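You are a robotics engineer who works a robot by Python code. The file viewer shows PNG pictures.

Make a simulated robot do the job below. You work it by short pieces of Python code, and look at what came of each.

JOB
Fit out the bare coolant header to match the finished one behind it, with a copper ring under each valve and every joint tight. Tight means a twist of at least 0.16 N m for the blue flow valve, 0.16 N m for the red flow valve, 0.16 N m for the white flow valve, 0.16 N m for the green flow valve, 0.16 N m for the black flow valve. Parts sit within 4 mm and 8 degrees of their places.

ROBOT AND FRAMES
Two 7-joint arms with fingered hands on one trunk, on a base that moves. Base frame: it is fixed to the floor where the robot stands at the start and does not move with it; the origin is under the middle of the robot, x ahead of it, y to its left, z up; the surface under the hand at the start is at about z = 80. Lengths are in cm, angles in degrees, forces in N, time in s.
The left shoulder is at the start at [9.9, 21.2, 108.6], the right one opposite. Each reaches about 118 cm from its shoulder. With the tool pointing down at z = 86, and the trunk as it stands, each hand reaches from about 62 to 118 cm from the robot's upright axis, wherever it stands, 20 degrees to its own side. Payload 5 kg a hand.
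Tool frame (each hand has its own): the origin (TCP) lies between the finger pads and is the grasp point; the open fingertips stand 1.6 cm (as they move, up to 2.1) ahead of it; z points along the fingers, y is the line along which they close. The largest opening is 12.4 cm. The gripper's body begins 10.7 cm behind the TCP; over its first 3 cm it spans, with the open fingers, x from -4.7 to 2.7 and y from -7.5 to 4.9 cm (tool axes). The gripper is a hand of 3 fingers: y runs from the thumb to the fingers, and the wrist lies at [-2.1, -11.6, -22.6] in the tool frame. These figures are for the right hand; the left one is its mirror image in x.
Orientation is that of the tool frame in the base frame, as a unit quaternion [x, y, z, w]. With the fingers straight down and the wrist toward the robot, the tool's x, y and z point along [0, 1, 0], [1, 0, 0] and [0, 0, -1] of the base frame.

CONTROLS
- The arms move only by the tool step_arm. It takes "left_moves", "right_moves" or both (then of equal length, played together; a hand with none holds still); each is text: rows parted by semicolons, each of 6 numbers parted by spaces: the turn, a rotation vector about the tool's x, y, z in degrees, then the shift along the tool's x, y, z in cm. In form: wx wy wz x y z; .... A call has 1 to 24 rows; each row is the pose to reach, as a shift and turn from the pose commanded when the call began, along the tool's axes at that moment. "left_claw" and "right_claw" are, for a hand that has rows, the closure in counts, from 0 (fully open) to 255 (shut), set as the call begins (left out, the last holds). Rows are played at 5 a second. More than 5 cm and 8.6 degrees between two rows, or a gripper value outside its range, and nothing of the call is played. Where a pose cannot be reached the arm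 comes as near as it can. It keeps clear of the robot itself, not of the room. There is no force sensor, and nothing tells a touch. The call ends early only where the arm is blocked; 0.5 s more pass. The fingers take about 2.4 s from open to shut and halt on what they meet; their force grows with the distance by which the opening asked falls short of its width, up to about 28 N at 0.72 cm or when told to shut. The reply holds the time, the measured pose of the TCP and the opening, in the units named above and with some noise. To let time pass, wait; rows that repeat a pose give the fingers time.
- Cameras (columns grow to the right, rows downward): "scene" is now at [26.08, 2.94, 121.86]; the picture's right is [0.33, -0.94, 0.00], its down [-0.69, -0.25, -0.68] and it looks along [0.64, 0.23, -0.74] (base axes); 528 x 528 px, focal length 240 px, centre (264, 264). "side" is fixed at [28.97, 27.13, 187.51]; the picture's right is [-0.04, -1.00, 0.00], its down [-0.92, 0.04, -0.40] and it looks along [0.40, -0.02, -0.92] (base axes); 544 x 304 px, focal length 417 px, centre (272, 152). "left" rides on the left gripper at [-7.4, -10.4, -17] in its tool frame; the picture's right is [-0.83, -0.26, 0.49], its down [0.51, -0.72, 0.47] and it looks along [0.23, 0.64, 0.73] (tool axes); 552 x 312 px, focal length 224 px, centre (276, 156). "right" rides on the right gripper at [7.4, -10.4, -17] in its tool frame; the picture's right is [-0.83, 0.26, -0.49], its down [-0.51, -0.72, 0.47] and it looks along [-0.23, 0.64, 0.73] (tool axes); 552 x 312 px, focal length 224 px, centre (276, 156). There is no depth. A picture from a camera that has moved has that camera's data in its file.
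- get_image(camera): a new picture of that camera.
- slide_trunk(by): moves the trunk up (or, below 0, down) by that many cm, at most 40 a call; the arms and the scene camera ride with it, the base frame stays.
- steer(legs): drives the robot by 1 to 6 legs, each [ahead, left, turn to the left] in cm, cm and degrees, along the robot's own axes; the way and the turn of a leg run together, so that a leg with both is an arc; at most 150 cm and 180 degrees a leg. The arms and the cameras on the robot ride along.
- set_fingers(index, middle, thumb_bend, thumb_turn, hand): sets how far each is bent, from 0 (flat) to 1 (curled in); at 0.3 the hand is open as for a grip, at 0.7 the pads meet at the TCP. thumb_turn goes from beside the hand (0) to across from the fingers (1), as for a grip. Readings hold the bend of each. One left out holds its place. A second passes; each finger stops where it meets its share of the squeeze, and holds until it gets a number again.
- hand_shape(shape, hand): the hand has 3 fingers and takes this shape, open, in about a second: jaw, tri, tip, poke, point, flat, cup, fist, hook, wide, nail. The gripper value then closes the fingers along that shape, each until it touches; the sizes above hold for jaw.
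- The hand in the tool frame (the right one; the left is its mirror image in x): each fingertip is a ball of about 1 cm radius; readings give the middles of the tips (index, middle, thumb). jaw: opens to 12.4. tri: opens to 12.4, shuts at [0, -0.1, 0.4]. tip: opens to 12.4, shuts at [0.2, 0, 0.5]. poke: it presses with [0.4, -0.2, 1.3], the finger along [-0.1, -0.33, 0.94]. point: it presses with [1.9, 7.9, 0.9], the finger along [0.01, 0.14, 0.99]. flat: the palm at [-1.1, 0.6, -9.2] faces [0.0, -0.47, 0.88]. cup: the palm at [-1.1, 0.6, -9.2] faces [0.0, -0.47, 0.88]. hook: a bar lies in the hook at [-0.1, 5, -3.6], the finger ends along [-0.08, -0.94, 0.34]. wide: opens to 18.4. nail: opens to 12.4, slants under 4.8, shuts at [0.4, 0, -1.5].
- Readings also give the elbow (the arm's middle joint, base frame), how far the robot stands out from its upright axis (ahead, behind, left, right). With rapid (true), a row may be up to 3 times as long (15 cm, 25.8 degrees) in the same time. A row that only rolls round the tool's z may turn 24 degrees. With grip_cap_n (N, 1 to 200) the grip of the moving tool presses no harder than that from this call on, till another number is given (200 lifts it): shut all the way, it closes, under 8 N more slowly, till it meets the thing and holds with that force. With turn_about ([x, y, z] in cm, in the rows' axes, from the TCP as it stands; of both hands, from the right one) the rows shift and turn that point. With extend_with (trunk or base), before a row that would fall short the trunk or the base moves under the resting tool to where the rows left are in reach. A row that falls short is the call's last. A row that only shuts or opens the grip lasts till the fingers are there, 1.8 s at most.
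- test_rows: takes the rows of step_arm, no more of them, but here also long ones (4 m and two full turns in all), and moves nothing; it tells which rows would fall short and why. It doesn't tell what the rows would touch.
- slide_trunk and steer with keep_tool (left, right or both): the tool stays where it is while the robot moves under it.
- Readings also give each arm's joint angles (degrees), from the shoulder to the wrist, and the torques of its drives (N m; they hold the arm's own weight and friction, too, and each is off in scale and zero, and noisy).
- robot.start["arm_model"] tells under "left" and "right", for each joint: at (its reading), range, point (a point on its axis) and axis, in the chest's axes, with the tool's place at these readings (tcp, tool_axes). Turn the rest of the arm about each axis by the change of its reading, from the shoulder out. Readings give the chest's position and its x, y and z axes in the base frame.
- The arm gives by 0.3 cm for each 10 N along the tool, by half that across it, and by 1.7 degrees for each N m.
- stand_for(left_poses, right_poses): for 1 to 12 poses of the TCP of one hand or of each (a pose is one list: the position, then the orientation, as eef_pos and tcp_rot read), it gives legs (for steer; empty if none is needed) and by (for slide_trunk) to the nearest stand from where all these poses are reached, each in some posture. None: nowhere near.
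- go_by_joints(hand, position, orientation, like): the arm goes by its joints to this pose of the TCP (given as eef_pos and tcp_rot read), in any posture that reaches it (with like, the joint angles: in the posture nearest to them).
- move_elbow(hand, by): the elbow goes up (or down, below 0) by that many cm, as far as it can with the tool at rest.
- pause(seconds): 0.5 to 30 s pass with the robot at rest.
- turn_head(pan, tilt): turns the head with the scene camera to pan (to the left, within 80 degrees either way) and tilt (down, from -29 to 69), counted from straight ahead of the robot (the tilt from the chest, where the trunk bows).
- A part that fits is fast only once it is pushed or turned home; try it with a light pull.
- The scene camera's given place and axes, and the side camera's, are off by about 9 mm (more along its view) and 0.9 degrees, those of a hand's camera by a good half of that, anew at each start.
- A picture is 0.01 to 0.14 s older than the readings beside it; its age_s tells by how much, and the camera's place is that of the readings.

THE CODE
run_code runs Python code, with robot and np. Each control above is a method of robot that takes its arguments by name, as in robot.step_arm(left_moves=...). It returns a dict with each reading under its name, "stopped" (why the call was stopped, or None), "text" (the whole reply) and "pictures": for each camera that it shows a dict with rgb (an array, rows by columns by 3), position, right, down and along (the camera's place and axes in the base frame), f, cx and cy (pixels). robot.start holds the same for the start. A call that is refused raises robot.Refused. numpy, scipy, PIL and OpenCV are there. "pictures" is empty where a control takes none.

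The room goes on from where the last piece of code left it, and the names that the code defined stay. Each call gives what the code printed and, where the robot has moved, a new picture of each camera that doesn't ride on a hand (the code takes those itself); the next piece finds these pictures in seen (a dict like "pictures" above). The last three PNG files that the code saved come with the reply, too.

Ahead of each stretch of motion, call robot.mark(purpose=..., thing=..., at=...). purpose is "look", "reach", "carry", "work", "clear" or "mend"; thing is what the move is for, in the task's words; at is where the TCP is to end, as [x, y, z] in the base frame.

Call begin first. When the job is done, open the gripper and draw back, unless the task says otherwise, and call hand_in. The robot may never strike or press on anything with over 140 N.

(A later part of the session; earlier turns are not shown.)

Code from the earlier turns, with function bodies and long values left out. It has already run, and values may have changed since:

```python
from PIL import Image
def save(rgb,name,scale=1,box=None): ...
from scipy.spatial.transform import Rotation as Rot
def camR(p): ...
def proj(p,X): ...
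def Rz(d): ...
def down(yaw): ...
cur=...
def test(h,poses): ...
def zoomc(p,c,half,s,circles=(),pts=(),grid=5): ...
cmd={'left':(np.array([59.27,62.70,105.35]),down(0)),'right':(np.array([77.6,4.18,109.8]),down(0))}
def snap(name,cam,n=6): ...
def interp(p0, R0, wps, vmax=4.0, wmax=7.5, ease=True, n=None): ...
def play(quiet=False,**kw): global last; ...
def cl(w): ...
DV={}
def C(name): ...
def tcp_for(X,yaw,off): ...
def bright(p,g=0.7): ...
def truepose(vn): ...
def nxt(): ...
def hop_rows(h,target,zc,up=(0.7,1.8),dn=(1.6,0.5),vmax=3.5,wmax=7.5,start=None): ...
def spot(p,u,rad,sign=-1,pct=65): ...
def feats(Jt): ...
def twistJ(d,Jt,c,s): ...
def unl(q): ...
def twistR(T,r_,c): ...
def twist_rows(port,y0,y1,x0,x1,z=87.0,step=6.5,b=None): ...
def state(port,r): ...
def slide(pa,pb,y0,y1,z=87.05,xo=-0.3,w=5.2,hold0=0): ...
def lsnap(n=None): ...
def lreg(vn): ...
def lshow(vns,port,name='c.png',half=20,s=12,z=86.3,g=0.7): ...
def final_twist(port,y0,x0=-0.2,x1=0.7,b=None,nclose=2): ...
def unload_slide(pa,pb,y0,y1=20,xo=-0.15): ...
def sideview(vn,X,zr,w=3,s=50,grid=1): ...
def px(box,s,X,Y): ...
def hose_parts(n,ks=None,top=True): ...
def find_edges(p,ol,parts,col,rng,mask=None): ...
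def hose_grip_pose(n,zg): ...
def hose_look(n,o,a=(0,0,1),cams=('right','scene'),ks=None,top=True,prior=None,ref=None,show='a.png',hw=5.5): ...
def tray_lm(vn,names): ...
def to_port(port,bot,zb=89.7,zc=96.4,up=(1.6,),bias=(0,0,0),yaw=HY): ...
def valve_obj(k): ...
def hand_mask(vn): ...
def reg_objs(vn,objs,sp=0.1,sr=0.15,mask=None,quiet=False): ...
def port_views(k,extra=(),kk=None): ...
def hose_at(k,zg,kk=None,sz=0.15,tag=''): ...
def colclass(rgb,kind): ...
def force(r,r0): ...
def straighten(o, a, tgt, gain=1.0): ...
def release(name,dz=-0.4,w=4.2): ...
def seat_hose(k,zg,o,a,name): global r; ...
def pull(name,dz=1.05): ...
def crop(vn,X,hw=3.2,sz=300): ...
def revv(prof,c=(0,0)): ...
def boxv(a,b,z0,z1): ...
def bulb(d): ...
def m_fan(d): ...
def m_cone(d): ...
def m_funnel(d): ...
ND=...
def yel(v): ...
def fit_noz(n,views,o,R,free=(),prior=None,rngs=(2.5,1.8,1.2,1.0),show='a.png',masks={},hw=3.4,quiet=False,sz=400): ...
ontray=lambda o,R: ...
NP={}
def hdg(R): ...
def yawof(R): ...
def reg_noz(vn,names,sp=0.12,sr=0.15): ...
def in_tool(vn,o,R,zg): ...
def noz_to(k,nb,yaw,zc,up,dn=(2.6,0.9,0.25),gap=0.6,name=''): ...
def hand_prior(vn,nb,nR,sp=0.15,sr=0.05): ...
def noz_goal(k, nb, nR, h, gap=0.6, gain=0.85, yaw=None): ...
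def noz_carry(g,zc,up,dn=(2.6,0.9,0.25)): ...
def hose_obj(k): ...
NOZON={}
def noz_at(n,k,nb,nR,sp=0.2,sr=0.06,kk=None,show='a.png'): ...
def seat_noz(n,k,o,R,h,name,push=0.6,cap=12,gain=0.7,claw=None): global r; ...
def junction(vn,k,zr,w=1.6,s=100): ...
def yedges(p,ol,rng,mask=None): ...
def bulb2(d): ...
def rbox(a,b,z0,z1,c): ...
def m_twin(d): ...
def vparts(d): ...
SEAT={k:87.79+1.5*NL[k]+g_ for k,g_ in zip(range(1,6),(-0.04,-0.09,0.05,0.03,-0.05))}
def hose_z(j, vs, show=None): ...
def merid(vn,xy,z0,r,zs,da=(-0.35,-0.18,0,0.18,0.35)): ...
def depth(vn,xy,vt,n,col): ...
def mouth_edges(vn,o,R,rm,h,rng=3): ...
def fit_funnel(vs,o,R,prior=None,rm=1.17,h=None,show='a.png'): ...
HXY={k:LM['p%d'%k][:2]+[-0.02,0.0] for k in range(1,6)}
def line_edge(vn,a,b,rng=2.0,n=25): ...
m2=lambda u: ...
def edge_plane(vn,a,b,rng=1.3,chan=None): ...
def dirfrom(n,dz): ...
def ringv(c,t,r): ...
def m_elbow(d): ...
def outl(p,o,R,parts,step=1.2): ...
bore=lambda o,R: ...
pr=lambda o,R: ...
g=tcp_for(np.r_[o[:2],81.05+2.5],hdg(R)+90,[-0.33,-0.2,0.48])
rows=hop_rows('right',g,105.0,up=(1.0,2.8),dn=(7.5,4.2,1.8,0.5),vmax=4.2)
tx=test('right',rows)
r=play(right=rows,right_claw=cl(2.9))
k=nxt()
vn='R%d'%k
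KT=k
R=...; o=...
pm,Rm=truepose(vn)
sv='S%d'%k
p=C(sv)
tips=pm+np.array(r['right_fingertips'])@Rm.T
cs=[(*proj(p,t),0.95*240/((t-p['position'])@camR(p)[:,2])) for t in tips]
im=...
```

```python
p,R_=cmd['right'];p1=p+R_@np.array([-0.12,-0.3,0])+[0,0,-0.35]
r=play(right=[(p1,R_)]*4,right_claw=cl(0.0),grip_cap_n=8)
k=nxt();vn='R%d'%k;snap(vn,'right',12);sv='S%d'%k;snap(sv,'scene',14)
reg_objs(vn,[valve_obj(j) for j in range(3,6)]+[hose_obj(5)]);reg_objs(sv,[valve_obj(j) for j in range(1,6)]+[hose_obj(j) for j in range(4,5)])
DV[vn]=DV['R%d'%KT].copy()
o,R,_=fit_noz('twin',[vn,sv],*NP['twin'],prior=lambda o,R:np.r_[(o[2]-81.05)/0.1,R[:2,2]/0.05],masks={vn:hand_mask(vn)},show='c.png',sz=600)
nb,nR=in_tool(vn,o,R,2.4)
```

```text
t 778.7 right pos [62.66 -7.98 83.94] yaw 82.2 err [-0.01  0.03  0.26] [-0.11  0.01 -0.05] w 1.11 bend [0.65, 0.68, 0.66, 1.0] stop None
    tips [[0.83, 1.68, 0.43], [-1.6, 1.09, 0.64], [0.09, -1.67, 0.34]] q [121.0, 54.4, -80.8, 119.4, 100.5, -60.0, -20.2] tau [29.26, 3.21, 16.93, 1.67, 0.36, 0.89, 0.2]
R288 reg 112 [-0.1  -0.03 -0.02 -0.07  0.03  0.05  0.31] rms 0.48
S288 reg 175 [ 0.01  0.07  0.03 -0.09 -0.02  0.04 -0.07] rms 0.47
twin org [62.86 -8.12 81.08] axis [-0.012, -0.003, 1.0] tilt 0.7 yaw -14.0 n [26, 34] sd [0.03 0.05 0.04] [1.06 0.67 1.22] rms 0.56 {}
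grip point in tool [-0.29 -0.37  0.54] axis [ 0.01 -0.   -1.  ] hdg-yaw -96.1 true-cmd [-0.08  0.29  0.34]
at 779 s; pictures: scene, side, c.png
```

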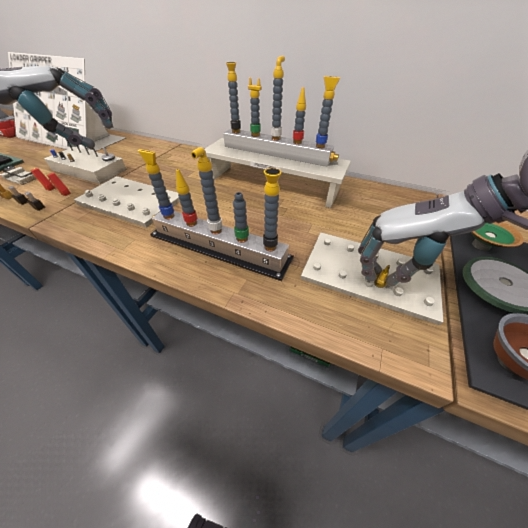

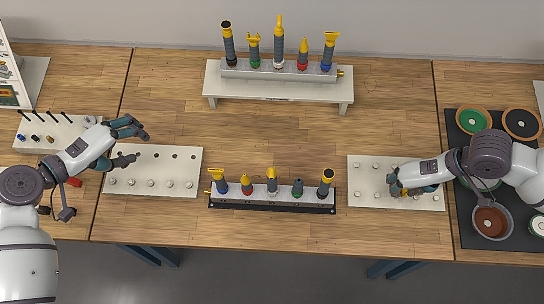

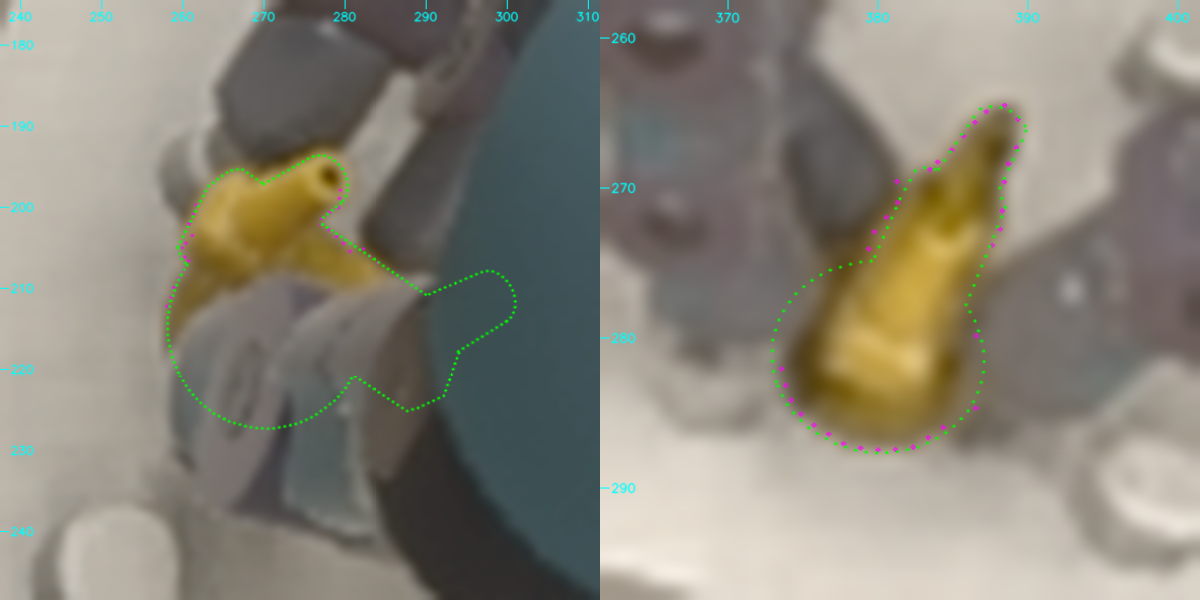

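```python
robot.mark(purpose='carry',thing='twin nozzle to the 4-link hose',at=[62.9,20.6,96.8])
p,R_=cmd['right']
r=play(right=[(p+[0,0,0.2],R_),(p+[0,0,0.4],R_),(p+[0,0,0.6],R_),(p+[0,0,1.0],R_)])
k=nxt();vn='R%d'%k;snap(vn,'right',12);sv='S%d'%k;snap(sv,'scene',14)
reg_objs(sv,[valve_obj(j) for j in range(1,6)]+[hose_obj(j) for j in range(4,5)]);DV[vn]=DV['R%d'%KT].copy();pm,Rm=truepose(vn)
o,R,_=fit_noz('twin',[vn,sv],pm+Rm@nb,Rm@nR,prior=hand_prior(vn,nb,nR,0.3,0.15),masks={vn:hand_mask(vn)},show='c.png',sz=600)
nb1,nR1=in_tool(vn,o,R,2.4)
```

```text
t 780.0 right pos [62.64 -8.   84.73] yaw 82.1 err [-0.03  0.01  0.05] [ 0.11 -0.01 -0.16] w 0.95 bend [0.68, 0.69, 0.66, 1.0] stop None
    tips [[0.74, 1.43, 0.5], [-1.43, 1.16, 0.5], [0.14, -1.59, 0.28]] q [121.4, 54.4, -80.3, 119.5, 101.1, -60.6, -19.9] tau [31.42, 3.18, 17.91, 2.39, 0.53, 0.93, 0.1]
S289 reg 175 [ 0.    0.07  0.02 -0.06 -0.01  0.03 -0.09] rms 0.50
twin org [63.   -7.94 81.57] axis [-0.045, -0.032, 0.998] tilt 3.2 yaw -14.9 n [24, 34] sd [0.04 0.04 0.05] [0.95 0.67 1.23] rms 0.51 {}
grip point in tool [-0.37 -0.2   0.76] axis [ 0.04 -0.04 -1.  ] hdg-yaw -97.1 true-cmd [-0.11  0.25  0.04]
at 780 s; pictures: scene, side, c.png
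```

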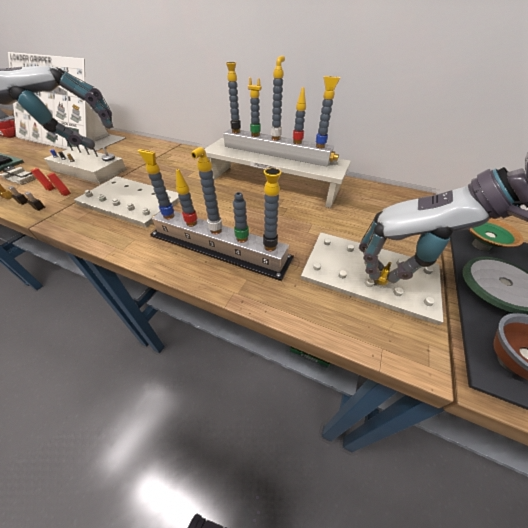

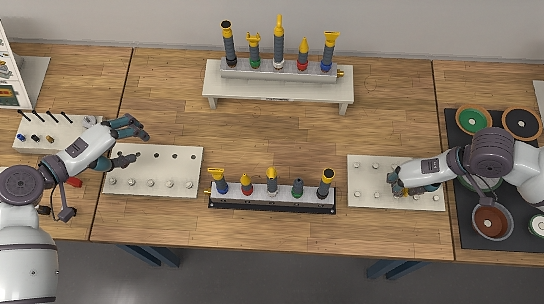

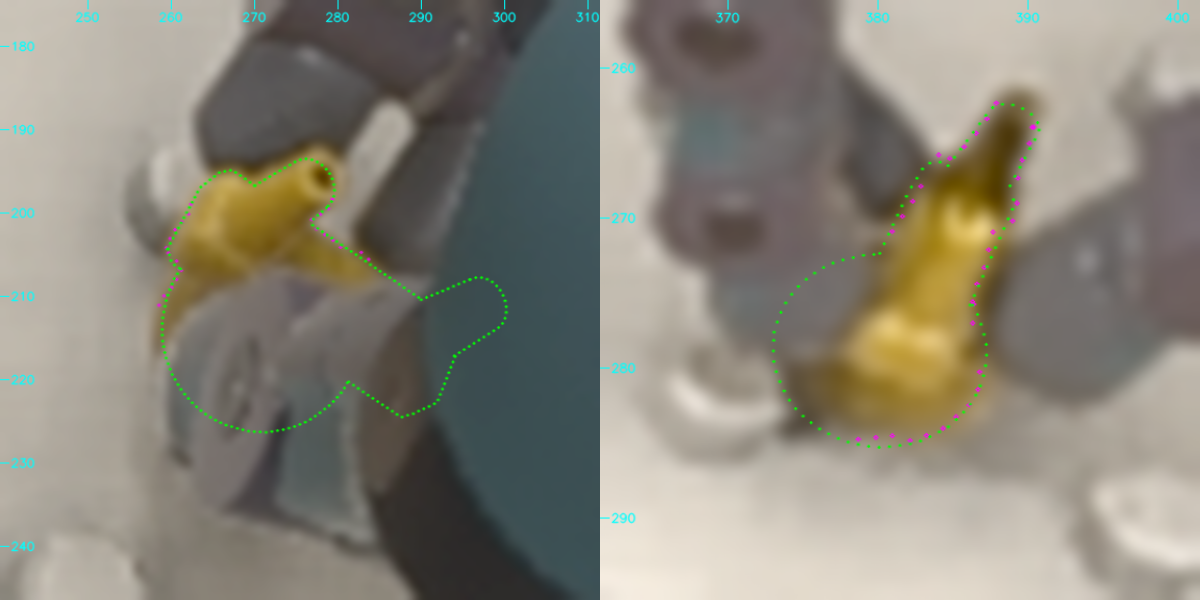

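```python
nb,nR=nb1,nR1
g=noz_goal(4,nb,nR,-95,gain=0.6,gap=0.8);print(g[0],yawof(g[1]))
rows=hop_rows('right',g,105.5,up=(0.7,2.8,6.4,10.2),dn=(5.8,3.0,1.1,0.3),vmax=3.8,wmax=7.0)
cur['right']=cmd['right'];tx=test('right',rows);print(len(rows),tx);assert tx.startswith('every')
print(np.array([np.r_[q[0],yawof(q[1])] for q in rows]))
r=play(right=rows);r0=r
o,R,nb,nR=noz_at('twin',4,nb,nR,sp=0.25,sr=0.12)
```

```text
[62.8  20.71 98.96] 2.040942302173106
21 every row is in reach
right fingertips at the last pose, as now bent (base frame): [[64.1, 21.6, 98.5], [63.9, 19.3, 98.4], [61.2, 20.8, 98.7]]
[[ 62.67  -8.01  85.38  82.25]
 [ 62.67  -8.01  87.48  82.25]
 [ 62.67  -8.01  91.08  82.25]
 [ 62.67  -8.01  94.88  82.25]
 [ 62.67  -7.98  96.89  77.98]
 [ 62.67  -7.78  99.98  71.41]
 [ 62.67  -7.2  103.01  64.83]
 [ 62.68  -5.47 105.42  58.25]
 [ 62.7   -2.38 105.5   51.68]
 [ 62.71   0.71 105.5   45.1 ]
 [ 62.72   3.8  105.5   38.53]
 [ 62.74   6.9  105.5   31.96]
 [ 62.75   9.99 105.5   25.38]
 [ 62.77  13.08 105.5   18.81]
 [ 62.78  16.17 105.5   12.23]
 [ 62.8   19.26 105.43   5.66]
 [ 62.8   20.71 104.76   2.04]
 [ 62.8   20.71 101.96   2.04]
 [ 62.8   20.71 100.06   2.04]
 [ 62.8   20.71  99.26   2.04]
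 [ 62.8   20.71  98.96   2.04]]
t 784.5 right pos [62.87 20.74 98.9 ] yaw 2.1 err [ 0.07  0.03 -0.06] [-0.04 -0.1   0.08] w 0.92 bend [0.68, 0.69, 0.66, 1.0] stop None
    tips [[0.86, 1.28, 0.33], [-1.58, 1.1, 0.52], [0.14, -1.59, 0.28]] q [150.2, 10.7, -91.3, 109.8, 76.1, -88.5, 98.2] tau [35.37, 6.07, 17.33, -2.51, -0.91, -0.01, 0.2]
R290 reg 305 [-0.   -0.07  0.1  -0.03 -0.17 -0.18  0.31] rms 0.59
S290 reg 378 [-0.05  0.    0.09 -0.04  0.04  0.03  0.01] rms 0.45
L290 reg 426 [-0.03  0.02 -0.03  0.12 -0.06 -0.01  0.07] rms 0.57
twin org [62.7  20.52 95.89] axis [-0.027, -0.062, 0.998] tilt 3.9 yaw -89.4 n [22, 35, 35] sd [0.04 0.03 0.02] [0.56 0.81 0.88] rms 0.55 {}
bottom-hose [0.07 0.21] to go 2.07 in tool [-0.23 -0.15  3.03] true-cmd [ 0.1  -0.02 -0.04]
at 785 s; pictures: scene, side, a.png
```

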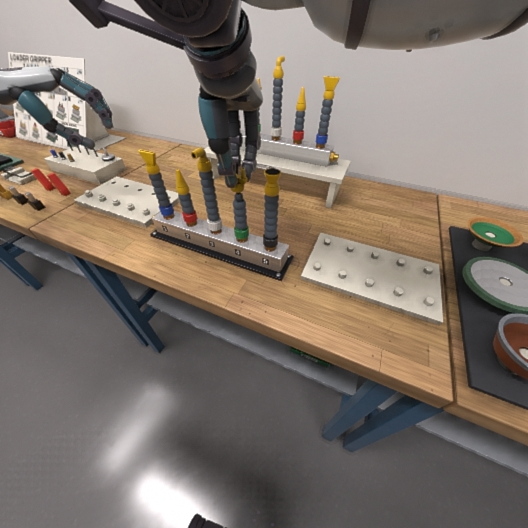

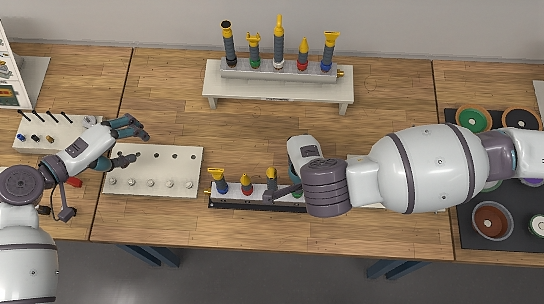

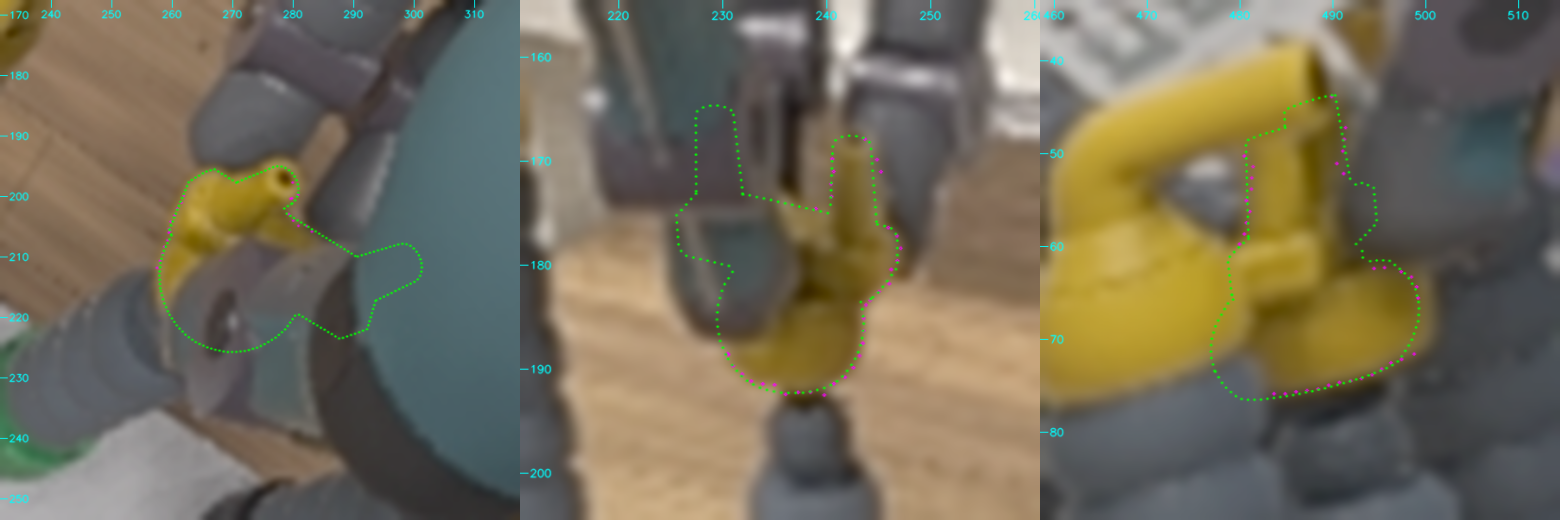

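```python
def fit_twin(k,o,R,nb,nR,sp=0.3,sr=0.15,show='a.png',ml=None):
    vs=[v+str(k) for v in'RSL'];tip=lambda o,R,s:o+R@np.array([s*ND['twin']['px'],0,ND['twin']['h']-0.03])
    s=1 if tip(o,R,1)[1]>tip(o,R,-1)[1] else -1
    ub=spot(C(vs[0]),proj(C(vs[0]),tip(o,R,s)),2.0,-1);hp=hand_prior(vs[0],nb,nR,sp,sr)
    pr=lambda o,R:np.r_[hp(o,R),(proj(C(vs[0]),tip(o,R,s))-ub)/0.2]
    o,R,_=fit_noz('twin',vs,o,R,prior=pr,masks={vs[0]:hand_mask(vs[0]),vs[2]:ml},rngs=(2.8,2,1.3,1.0),show=show,sz=520,hw=4)
    print('bore res',pr(o,R)[-2:]*0.2,'bottom-hose',o[:2]-HXY[4],'to go %.2f'%(o[2]-SEAT[4]));return o,R
for v in['R287','R275','R236']:
    t_=NP['twin'][0]+NP['twin'][1]@np.array([-ND['twin']['px'],0,ND['twin']['h']-0.03]);u=proj(C(v),t_);print(v,spot(C(v),u,2.0,-1)-u)
ml=lambda u:(u[0]<483 and u[1]>57) or u[1]<50
for dx in(0,-0.25): o_,R_=fit_twin(290,o+[dx,0,0],R,nb,nR,ml=ml)
```

```text
R287 [ 0.31 -0.14]
R275 [ 0.58 -0.64]
R236 [0.07 0.55]
twin org [62.44 20.52 95.9 ] axis [0.075, -0.066, 0.995] tilt 5.7 yaw -88.7 n [21, 36, 25] sd [0.02 0.02 0.02] [0.43 0.66 1.58] rms 0.52 {}
bore res [-0.04  0.09] bottom-hose [-0.19  0.21] to go 2.08
twin org [62.59 20.43 95.94] axis [-0.114, -0.028, 0.993] tilt 6.7 yaw -85.8 n [15, 31, 22] sd [0.02 0.03 0.02] [0.53 0.71 1.76] rms 0.54 {}
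bore res [ 0.05 -0.05] bottom-hose [-0.04  0.12] to go 2.12
at 785 s; pictures: a.png
```

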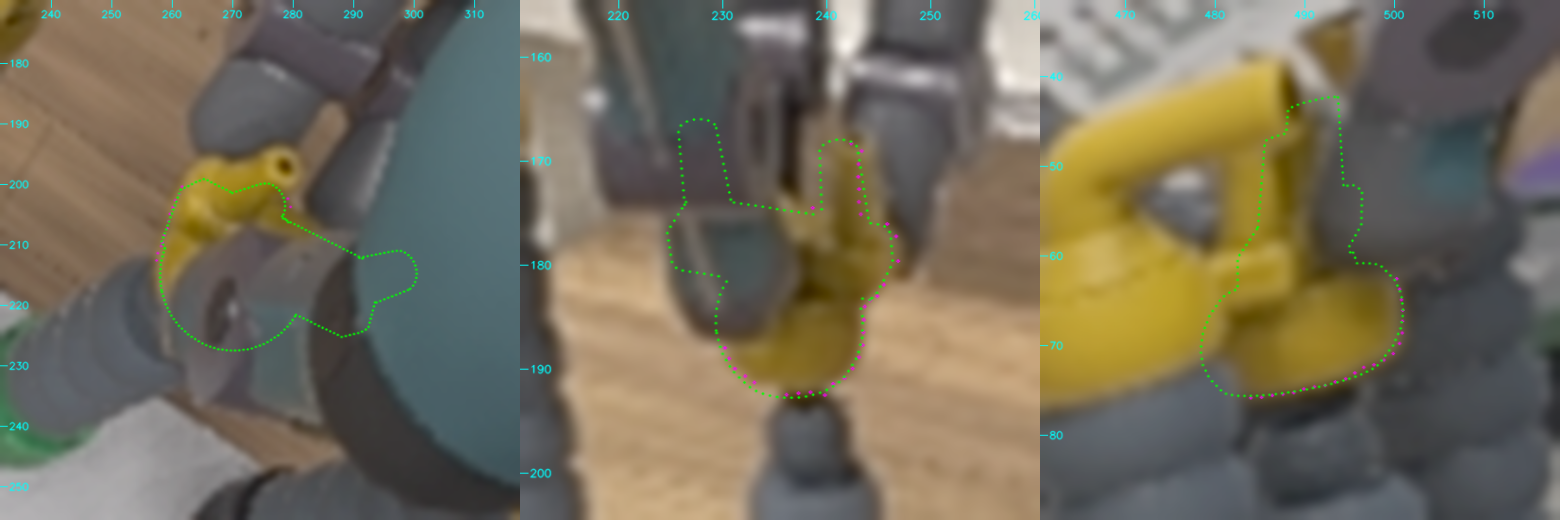

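```python
o,R=fit_twin(290,o,R,nb,nR,ml=ml)
o,R=fit_twin(290,o,R,nb,nR,ml=ml,sr=0.3)
pm,Rm=truepose('R290');print(Rm.T@(o+R[:,2]*2.4-pm),Rm.T@R)
```

```text
twin org [62.44 20.52 95.9 ] axis [0.075, -0.066, 0.995] tilt 5.7 yaw -88.7 n [21, 36, 25] sd [0.02 0.02 0.02] [0.43 0.66 1.58] rms 0.52 {}
bore res [-0.04  0.09] bottom-hose [-0.19  0.21] to go 2.08
twin org [62.44 20.52 95.9 ] axis [0.077, -0.067, 0.995] tilt 5.8 yaw -88.6 n [22, 36, 25] sd [0.02 0.02 0.02] [0.42 0.66 1.6 ] rms 0.51 {}
bore res [-0.04  0.08] bottom-hose [-0.19  0.21] to go 2.08
[-0.33 -0.28  0.63] [[-1.   -0.01 -0.04]
 [-0.01  1.    0.06]
 [ 0.04  0.06 -1.  ]]
at 785 s; pictures: a.png
```

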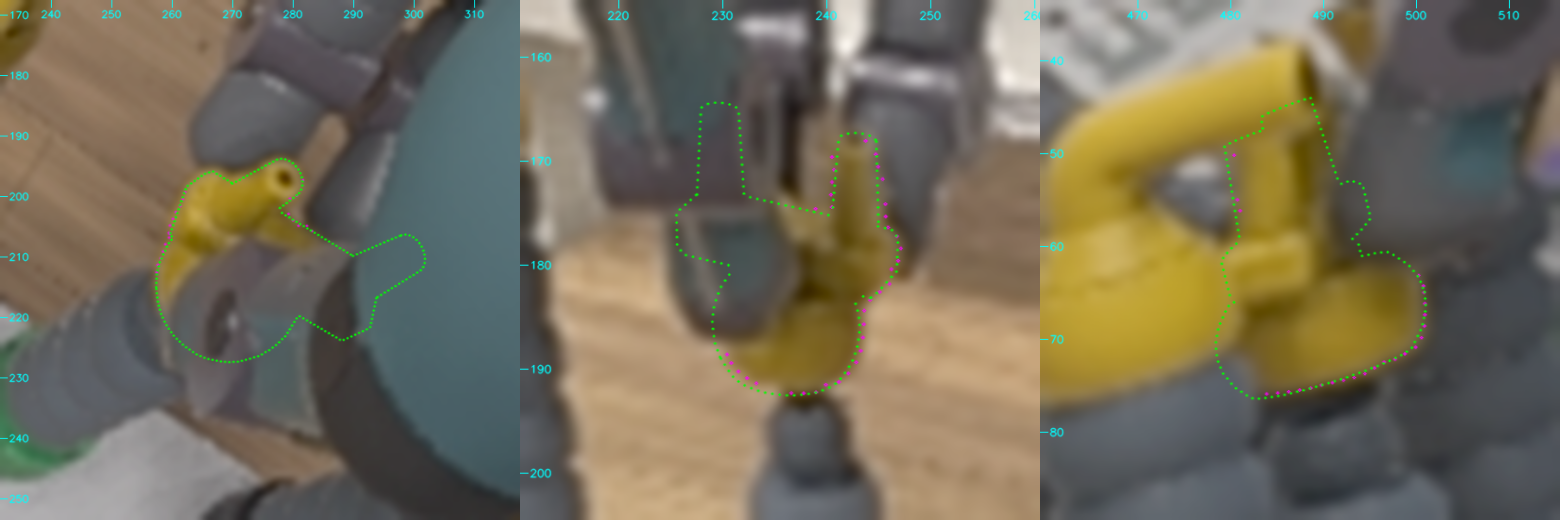

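```python
R=Rz(-1)@R
nb=Rm.T@(o-pm);nR=Rm.T@R
p0,R0=cmd['right'];w=np.cross(R[:,2],[0,0,1.])*0.85;Rr=Rot.from_rotvec(w).as_matrix();Rr=Rz(-95-hdg(Rr@R))@Rr
p=o+Rr@(p0-o)+np.r_[HXY[4]+[-0.02,0.04]-o[:2],0];R1=Rr@R0;tg=o[2]-SEAT[4];print(p-p0,yawof(R1),tg,np.degrees(Rot.from_matrix(Rr).magnitude()))
r=play(right=[(p+[0,0,-0.15],R1),(p+[0,0,-0.45],R1),(p+[0,0,-tg+1.1],R1),(p+[0,0,-tg+0.7],R1)]);print(force(r,r0))
o,R,nb2,nR2=noz_at('twin',4,nb,nR,sp=0.2,sr=0.05,show=None);k=nxt()-1
pm,Rm=truepose('R%d'%k);ml=lambda u:(u[0]<484 and u[1]>60) or u[1]<56
o,R=fit_twin(k,pm+Rm@nb,Rm@nR,nb,nR,ml=ml)
```

```text
[ 0.01 -0.01  0.  ] -3.431257302097301 2.0814952265991593 7.394283435486267
t 785.8 right pos [62.7  20.74 97.55] yaw -3.3 err [-0.11  0.04 -0.03] [-0.14 -0.13  0.15] w 0.93 bend [0.68, 0.69, 0.67, 1.0] stop None
    tips [[0.93, 1.45, 0.35], [-1.58, 1.1, 0.52], [0.11, -1.58, 0.36]] q [151.7, 7.2, -94.4, 109.7, 74.6, -92.9, 104.5] tau [33.14, 6.05, 15.2, -2.65, -0.83, -0.16, 0.09]
[-0.4  1.6  4. ]
R291 reg 339 [ 0.13 -0.04  0.06 -0.18 -0.11 -0.09  0.32] rms 0.53
S291 reg 362 [-0.07  0.02  0.07 -0.06  0.03  0.02  0.01] rms 0.46
L291 reg 435 [-0.01  0.02 -0.05  0.11 -0.04 -0.02  0.09] rms 0.59
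twin org [62.51 20.33 94.53] axis [-0.036, -0.028, 0.999] tilt 2.6 yaw -95.1 n [19, 34, 39] sd [0.02 0.03 0.02] [0.54 0.49 0.85] rms 0.50 {}
bottom-hose [-0.12  0.02] to go 0.71 in tool [-0.22 -0.36  3.04] true-cmd [-0.05 -0.04 -0.01]
twin org [62.47 20.33 94.53] axis [0.006, -0.017, 1.0] tilt 1.0 yaw -94.7 n [21, 31, 29] sd [0.02 0.03 0.02] [0.45 0.65 1.47] rms 0.48 {}
bore res [0.02 0.  ] bottom-hose [-0.16  0.02] to go 0.71
at 786 s; pictures: scene, side, a.png
```

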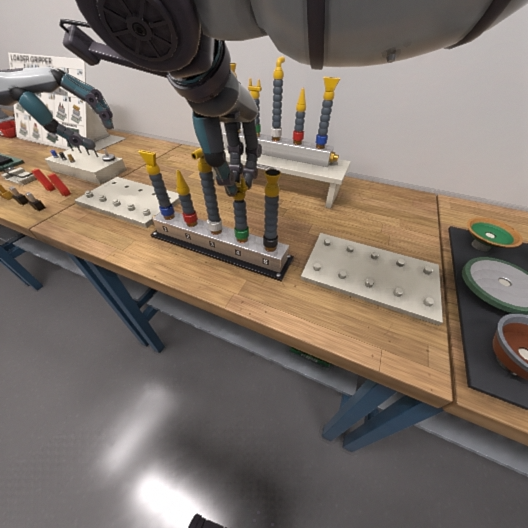

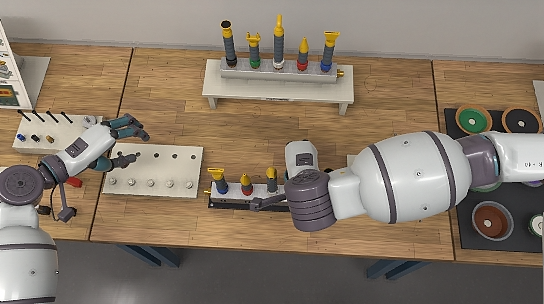

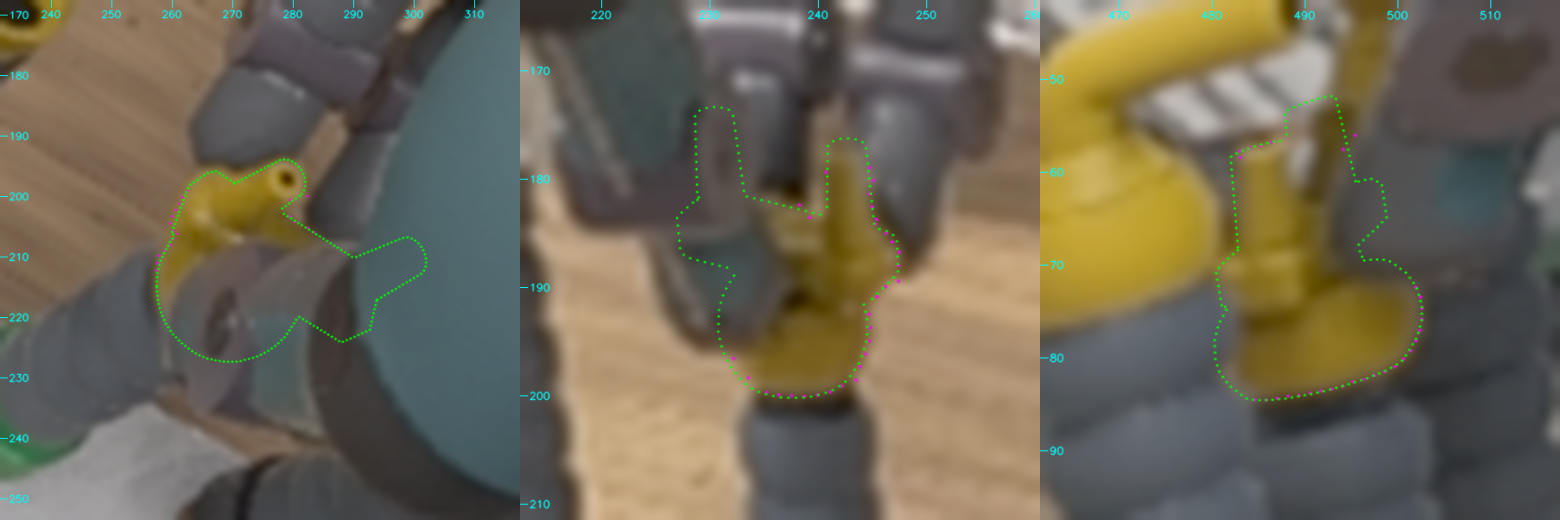

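```python
p,R_=cmd['right']
robot.mark(purpose='work',thing='twin nozzle on the 4-link hose',at=np.round(p+[0,0,-0.75],1).tolist())
d=np.array([0.08,0.04,0])
r=play(right=[(p+d*0.6+[0,0,-0.4],R_),(p+d+[0,0,-0.8],R_),(p+d+[0,0,-1.2],R_),(p+d+[0,0,-1.55],R_)],grip_cap_n=14,right_claw=255);print(force(r,r0))
def twin_now(sp=0.3,show='a.png'):
    o,R,_,_=noz_at('twin',4,nb,nR,sp=sp,sr=0.05,show=None);k=nxt()-1
    return fit_twin(k,o,R,nb,nR,sp=sp,ml=lambda u:(u[0]<485 and u[1]>62) or u[1]<60,show=show)
o,R=twin_now()
```

```text
t 786.9 right pos [62.88 20.74 96.59] yaw -3.3 err [-0.01  0.    0.56] [-0.14 -0.13  0.15] w 1.07 bend [0.7, 0.69, 0.66, 1.0] stop None
    tips [[0.81, 1.3, 0.39], [-1.53, 1.16, 0.51], [0.0, -1.52, 0.33]] q [150.9, 7.1, -94.9, 109.8, 73.7, -92.7, 104.9] tau [28.7, 5.2, 13.16, -2.25, -0.51, 0.22, 0.17]
[ 1.   2.5 10. ]
R293 reg 358 [ 0.05  0.01  0.06 -0.1   0.07 -0.06  0.34] rms 0.56
S293 reg 342 [-0.06  0.    0.06 -0.03  0.07  0.02  0.01] rms 0.44
L293 reg 443 [ 0.04  0.05 -0.02  0.16  0.04 -0.08  0.09] rms 0.59
twin org [62.57 20.44 93.77] axis [0.033, -0.049, 0.998] tilt 3.4 yaw -95.3 n [24, 26, 31] sd [0.03 0.02 0.02] [0.53 0.73 1.01] rms 0.47 {}
bottom-hose [-0.06  0.12] to go -0.05 in tool [-0.13 -0.46  2.84] true-cmd [ 0.03 -0.09  0.59]
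twin org [62.59 20.41 93.77] axis [0.016, -0.023, 1.0] tilt 1.6 yaw -95.2 n [22, 26, 22] sd [0.03 0.02 0.02] [0.39 0.63 1.09] rms 0.49 {}
bore res [ 0.12 -0.  ] bottom-hose [-0.04  0.09] to go -0.05
at 787 s; pictures: scene, side, a.png
```

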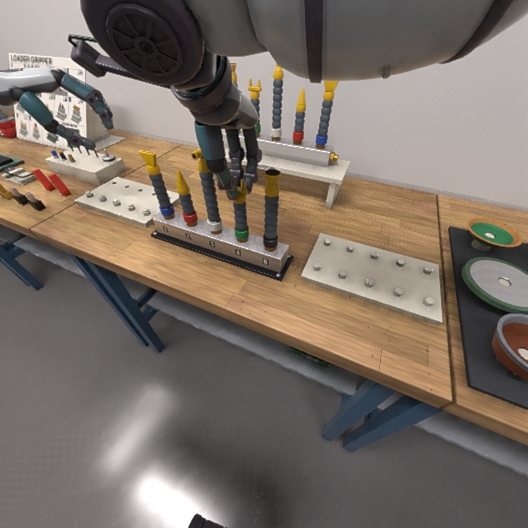

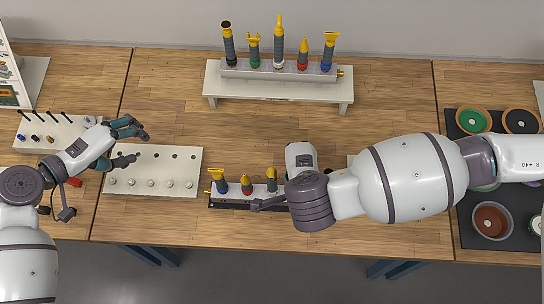

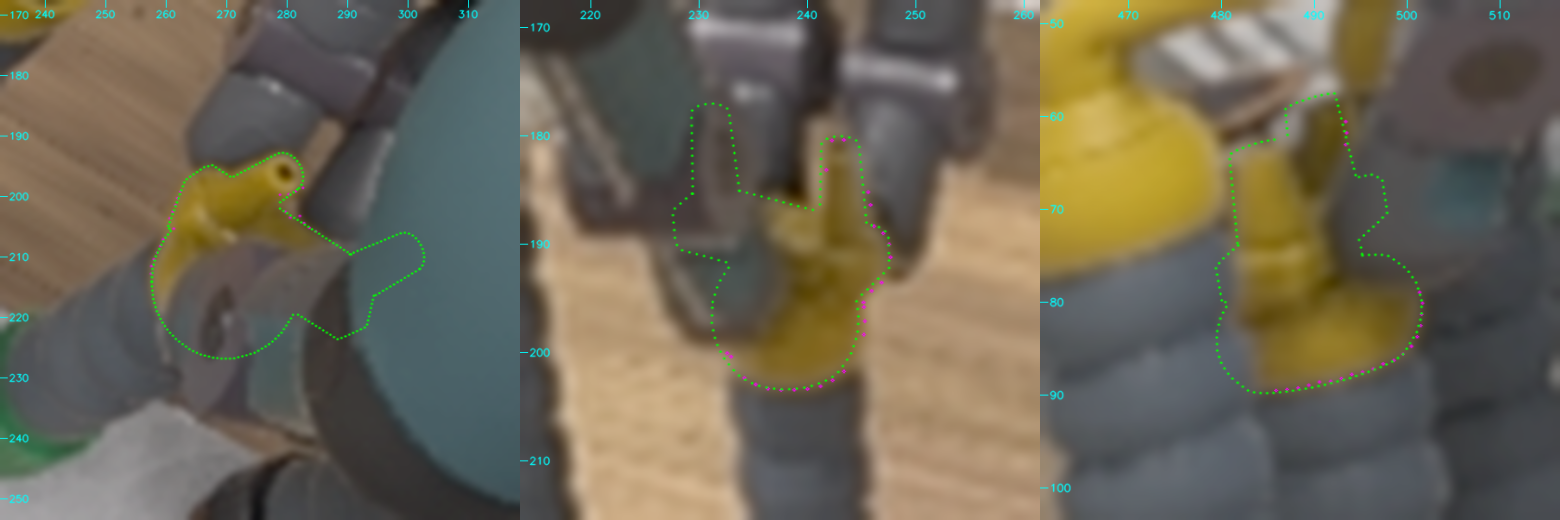

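```python
p,R_=cmd['right']
r=play(right=[(p+[0,0.02,-0.45],R_)],grip_cap_n=17);print(force(r,r0))
o,R=twin_now(0.4,show='b.png')
r=pull('twin nozzle',1.45)
o,R=twin_now(0.4)
```

```text
t 787.6 right pos [62.78 20.81 96.47] yaw -3.4 err [-0.11  0.05  0.89] [ 0.11 -0.22 -0.01] w 0.98 bend [0.69, 0.69, 0.66, 1.0] stop None
    tips [[0.81, 1.3, 0.39], [-1.62, 1.03, 0.49], [0.0, -1.52, 0.33]] q [150.7, 7.0, -94.9, 109.7, 73.5, -92.8, 105.0] tau [25.66, 3.78, 11.36, -1.27, 0.59, 0.56, 0.12]
[ 1.4  0.4 14.8]
R295 reg 351 [ 0.04 -0.07  0.06 -0.24 -0.09 -0.04  0.34] rms 0.56
S295 reg 339 [-0.05 -0.    0.07 -0.05  0.05  0.04  0.01] rms 0.44
L295 reg 440 [ 0.09  0.11 -0.09  0.21  0.01 -0.1   0.1 ] rms 0.58
twin org [62.54 20.46 93.73] axis [-0.006, -0.045, 0.999] tilt 2.6 yaw -91.8 n [18, 27, 42] sd [0.04 0.03 0.02] [0.7  0.82 0.9 ] rms 0.64 {}
bottom-hose [-0.09  0.14] to go -0.09 in tool [-0.2  -0.44  2.8 ] true-cmd [-0.02 -0.02  0.96]
twin org [62.52 20.25 93.73] axis [0.031, 0.035, 0.999] tilt 2.7 yaw -97.4 n [17, 31, 24] sd [0.04 0.04 0.02] [0.54 0.7  1.08] rms 0.52 {}
bore res [ 0.04 -0.03] bottom-hose [-0.11 -0.07] to go -0.09
t 788.3 right pos [62.81 20.79 96.72] yaw -3.3 err [-0.08  0.03 -0.31] [-0.21  0.11  0.14] w 0.9 bend [0.69, 0.68, 0.66, 1.0] stop None
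    tips [[0.81, 1.3, 0.39], [-1.48, 1.18, 0.57], [0.0, -1.52, 0.33]] q [151.1, 7.0, -95.1, 109.8, 74.0, -92.6, 104.9] tau [37.47, 7.64, 19.05, -4.46, -2.01, 0.18, 0.4]
[ 1.6  2.4 -3.4]
R297 reg 336 [-0.02 -0.09  0.03 -0.13 -0.13 -0.1   0.31] rms 0.55
S297 reg 349 [-0.08  0.01  0.07 -0.04  0.02  0.02 -0.01] rms 0.44
L297 reg 441 [ 0.03  0.01  0.05  0.11  0.07 -0.09  0.06] rms 0.59
twin org [62.55 20.44 93.73] axis [0.037, -0.029, 0.999] tilt 2.7 yaw -95.7 n [20, 29, 35] sd [0.04 0.03 0.02] [0.53 0.84 1.11] rms 0.57 {}
bottom-hose [-0.08  0.12] to go -0.09 in tool [-0.18 -0.44  2.97] true-cmd [-0.01 -0.04 -0.33]
twin org [62.55 20.42 93.74] axis [0.033, -0.015, 0.999] tilt 2.1 yaw -96.5 n [20, 30, 27] sd [0.04 0.03 0.02] [0.42 0.64 0.95] rms 0.54 {}
bore res [0.07 0.05] bottom-hose [-0.08  0.11] to go -0.08
at 788 s; pictures: scene, side, b.png, a.png
```

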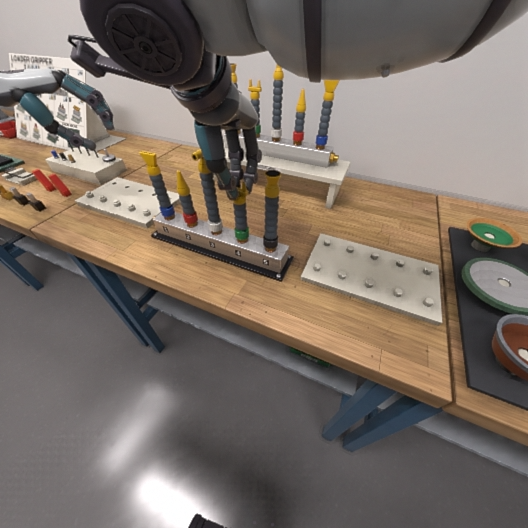

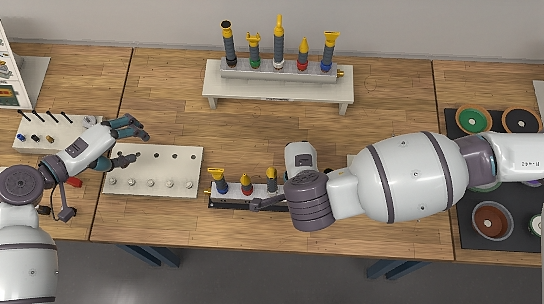

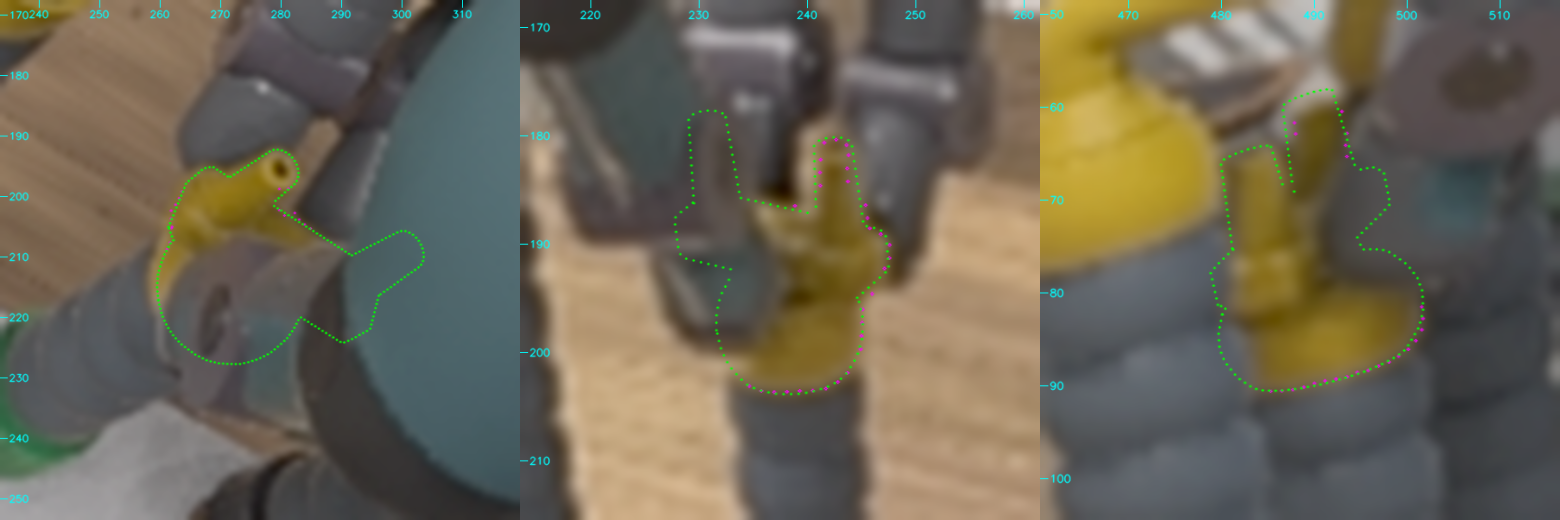

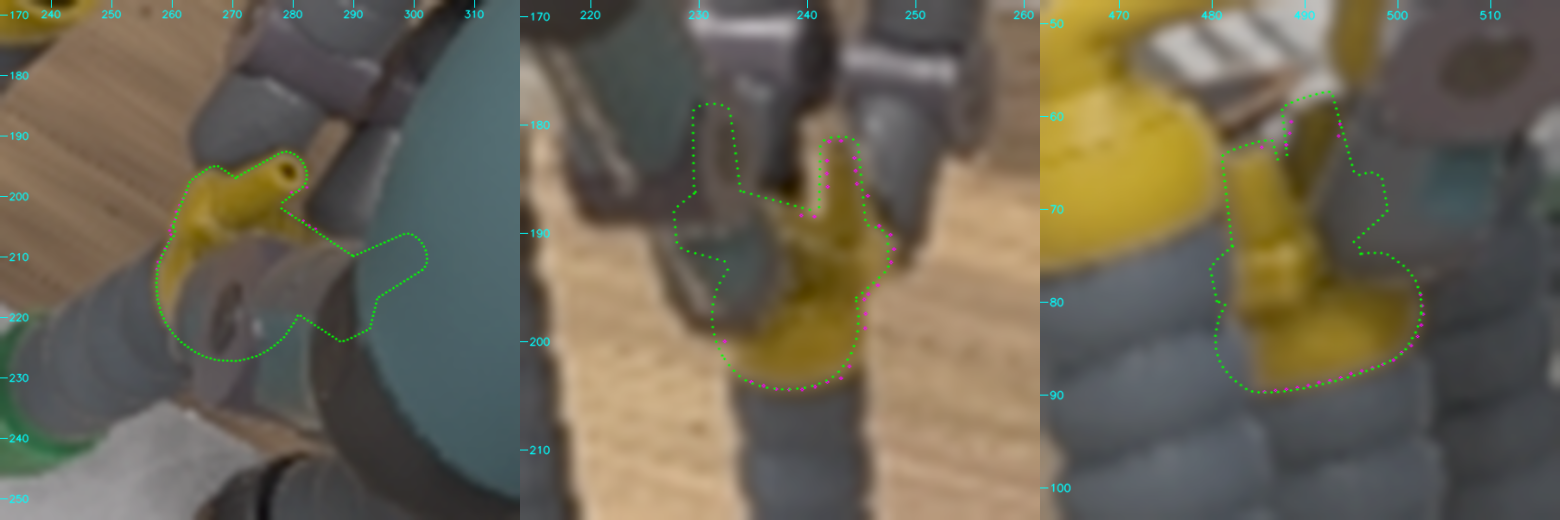

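```python
NOZON[4]=('twin',o,R)
p,R_=cmd['right'];robot.mark(purpose='clear',thing='twin nozzle',at=[56,2,108])
r=play(right=[(p+[0,0,-0.3],R_)]*3,right_claw=cl(3.6),grip_cap_n=14)
o,R=twin_now(0.6,show='b.png');NOZON[4]=('twin',o,R)
p,R_=cmd['right']
rows=[(p+[0,0,z],R_) for z in(1.0,3.4,6.4,8.6)]
r=play(right=rows,right_claw=cl(5.0)) if False else None
pre=rows[-1]
rows+=interp(pre[0],pre[1],[(pre[0]+[-1.0,-3,1.6],R_),(np.array([56,2,108.]),down(-5))],vmax=4.0)
cur['right']=cmd['right'];tx=test('right',rows);print(len(rows),tx);assert tx.startswith('every')
r=play(right=rows,right_claw=0,grip_cap_n=200)
print(r['left_grip_width'],r['left_eef_pos'],r['left_shape'])
k=nxt();KE=k
for v,c in zip('RSLD',('right','scene','left','side')): snap(v+str(k),c,16)
save(bright(C('R%d'%k),0.8)['rgb'],'a.png',2)
```

```text
t 789.3 right pos [62.95 20.9  96.7 ] yaw -3.3 err [ 0.06  0.14 -0.03] [-0.22 -0.05  0.14] w 2.07 bend [0.65, 0.64, 0.62, 1.0] stop None
    tips [[0.79, 1.9, 0.37], [-1.63, 1.93, 0.52], [-0.04, -2.21, 0.33]] q [150.9, 7.0, -95.1, 109.6, 73.7, -92.4, 104.8] tau [35.17, 6.67, 17.03, -3.56, -0.99, -0.15, -0.09]
R299 reg 344 [ 0.06 -0.02  0.07 -0.15 -0.12 -0.01  0.34] rms 0.55
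S299 reg 341 [-0.06  0.01  0.06 -0.02  0.05  0.02 -0.01] rms 0.44
L299 reg 439 [ 0.04  0.02  0.05  0.13  0.07 -0.09  0.1 ] rms 0.62
twin org [62.53 20.41 93.73] axis [0.022, -0.014, 1.0] tilt 1.5 yaw -97.9 n [30, 41, 50] sd [0.02 0.03 0.02] [0.5  0.53 0.73] rms 0.61 {}
bottom-hose [-0.1  0.1] to go -0.09 in tool [-0.25 -0.63  2.99] true-cmd [ 0.16 -0.01  0.  ]
twin org [62.52 20.44 93.75] axis [0.029, -0.022, 0.999] tilt 2.1 yaw -99.2 n [28, 38, 40] sd [0.02 0.02 0.02] [0.4  0.42 0.7 ] rms 0.55 {}
bore res [-0.02  0.  ] bottom-hose [-0.11  0.12] to go -0.07
11 every row is in reach
right fingertips at the last pose, as now bent (base frame): [[58.6, 2.6, 107.6], [58.4, 0.2, 107.5], [53.1, 2.3, 107.7]]
t 792.2 right pos [ 56.14   2.2  108.07] yaw -4.6 err [0.14 0.2  0.07] [ 0.15 -0.33  0.38] w 11.7 bend [0.3, 0.3, 0.34, 0.97] stop None
    tips [[0.92, 7.1, 0.4], [-1.57, 7.1, 0.51], [0.05, -7.2, 0.19]] q [158.7, 31.6, -84.4, 127.1, 87.5, -97.8, 99.1] tau [28.59, -0.27, 14.31, -4.92, -1.02, -0.12, 0.3]
4.17 [71.11, 58.45, 98.71] jaw
at 797 s; pictures: scene, side, b.png, a.png
```

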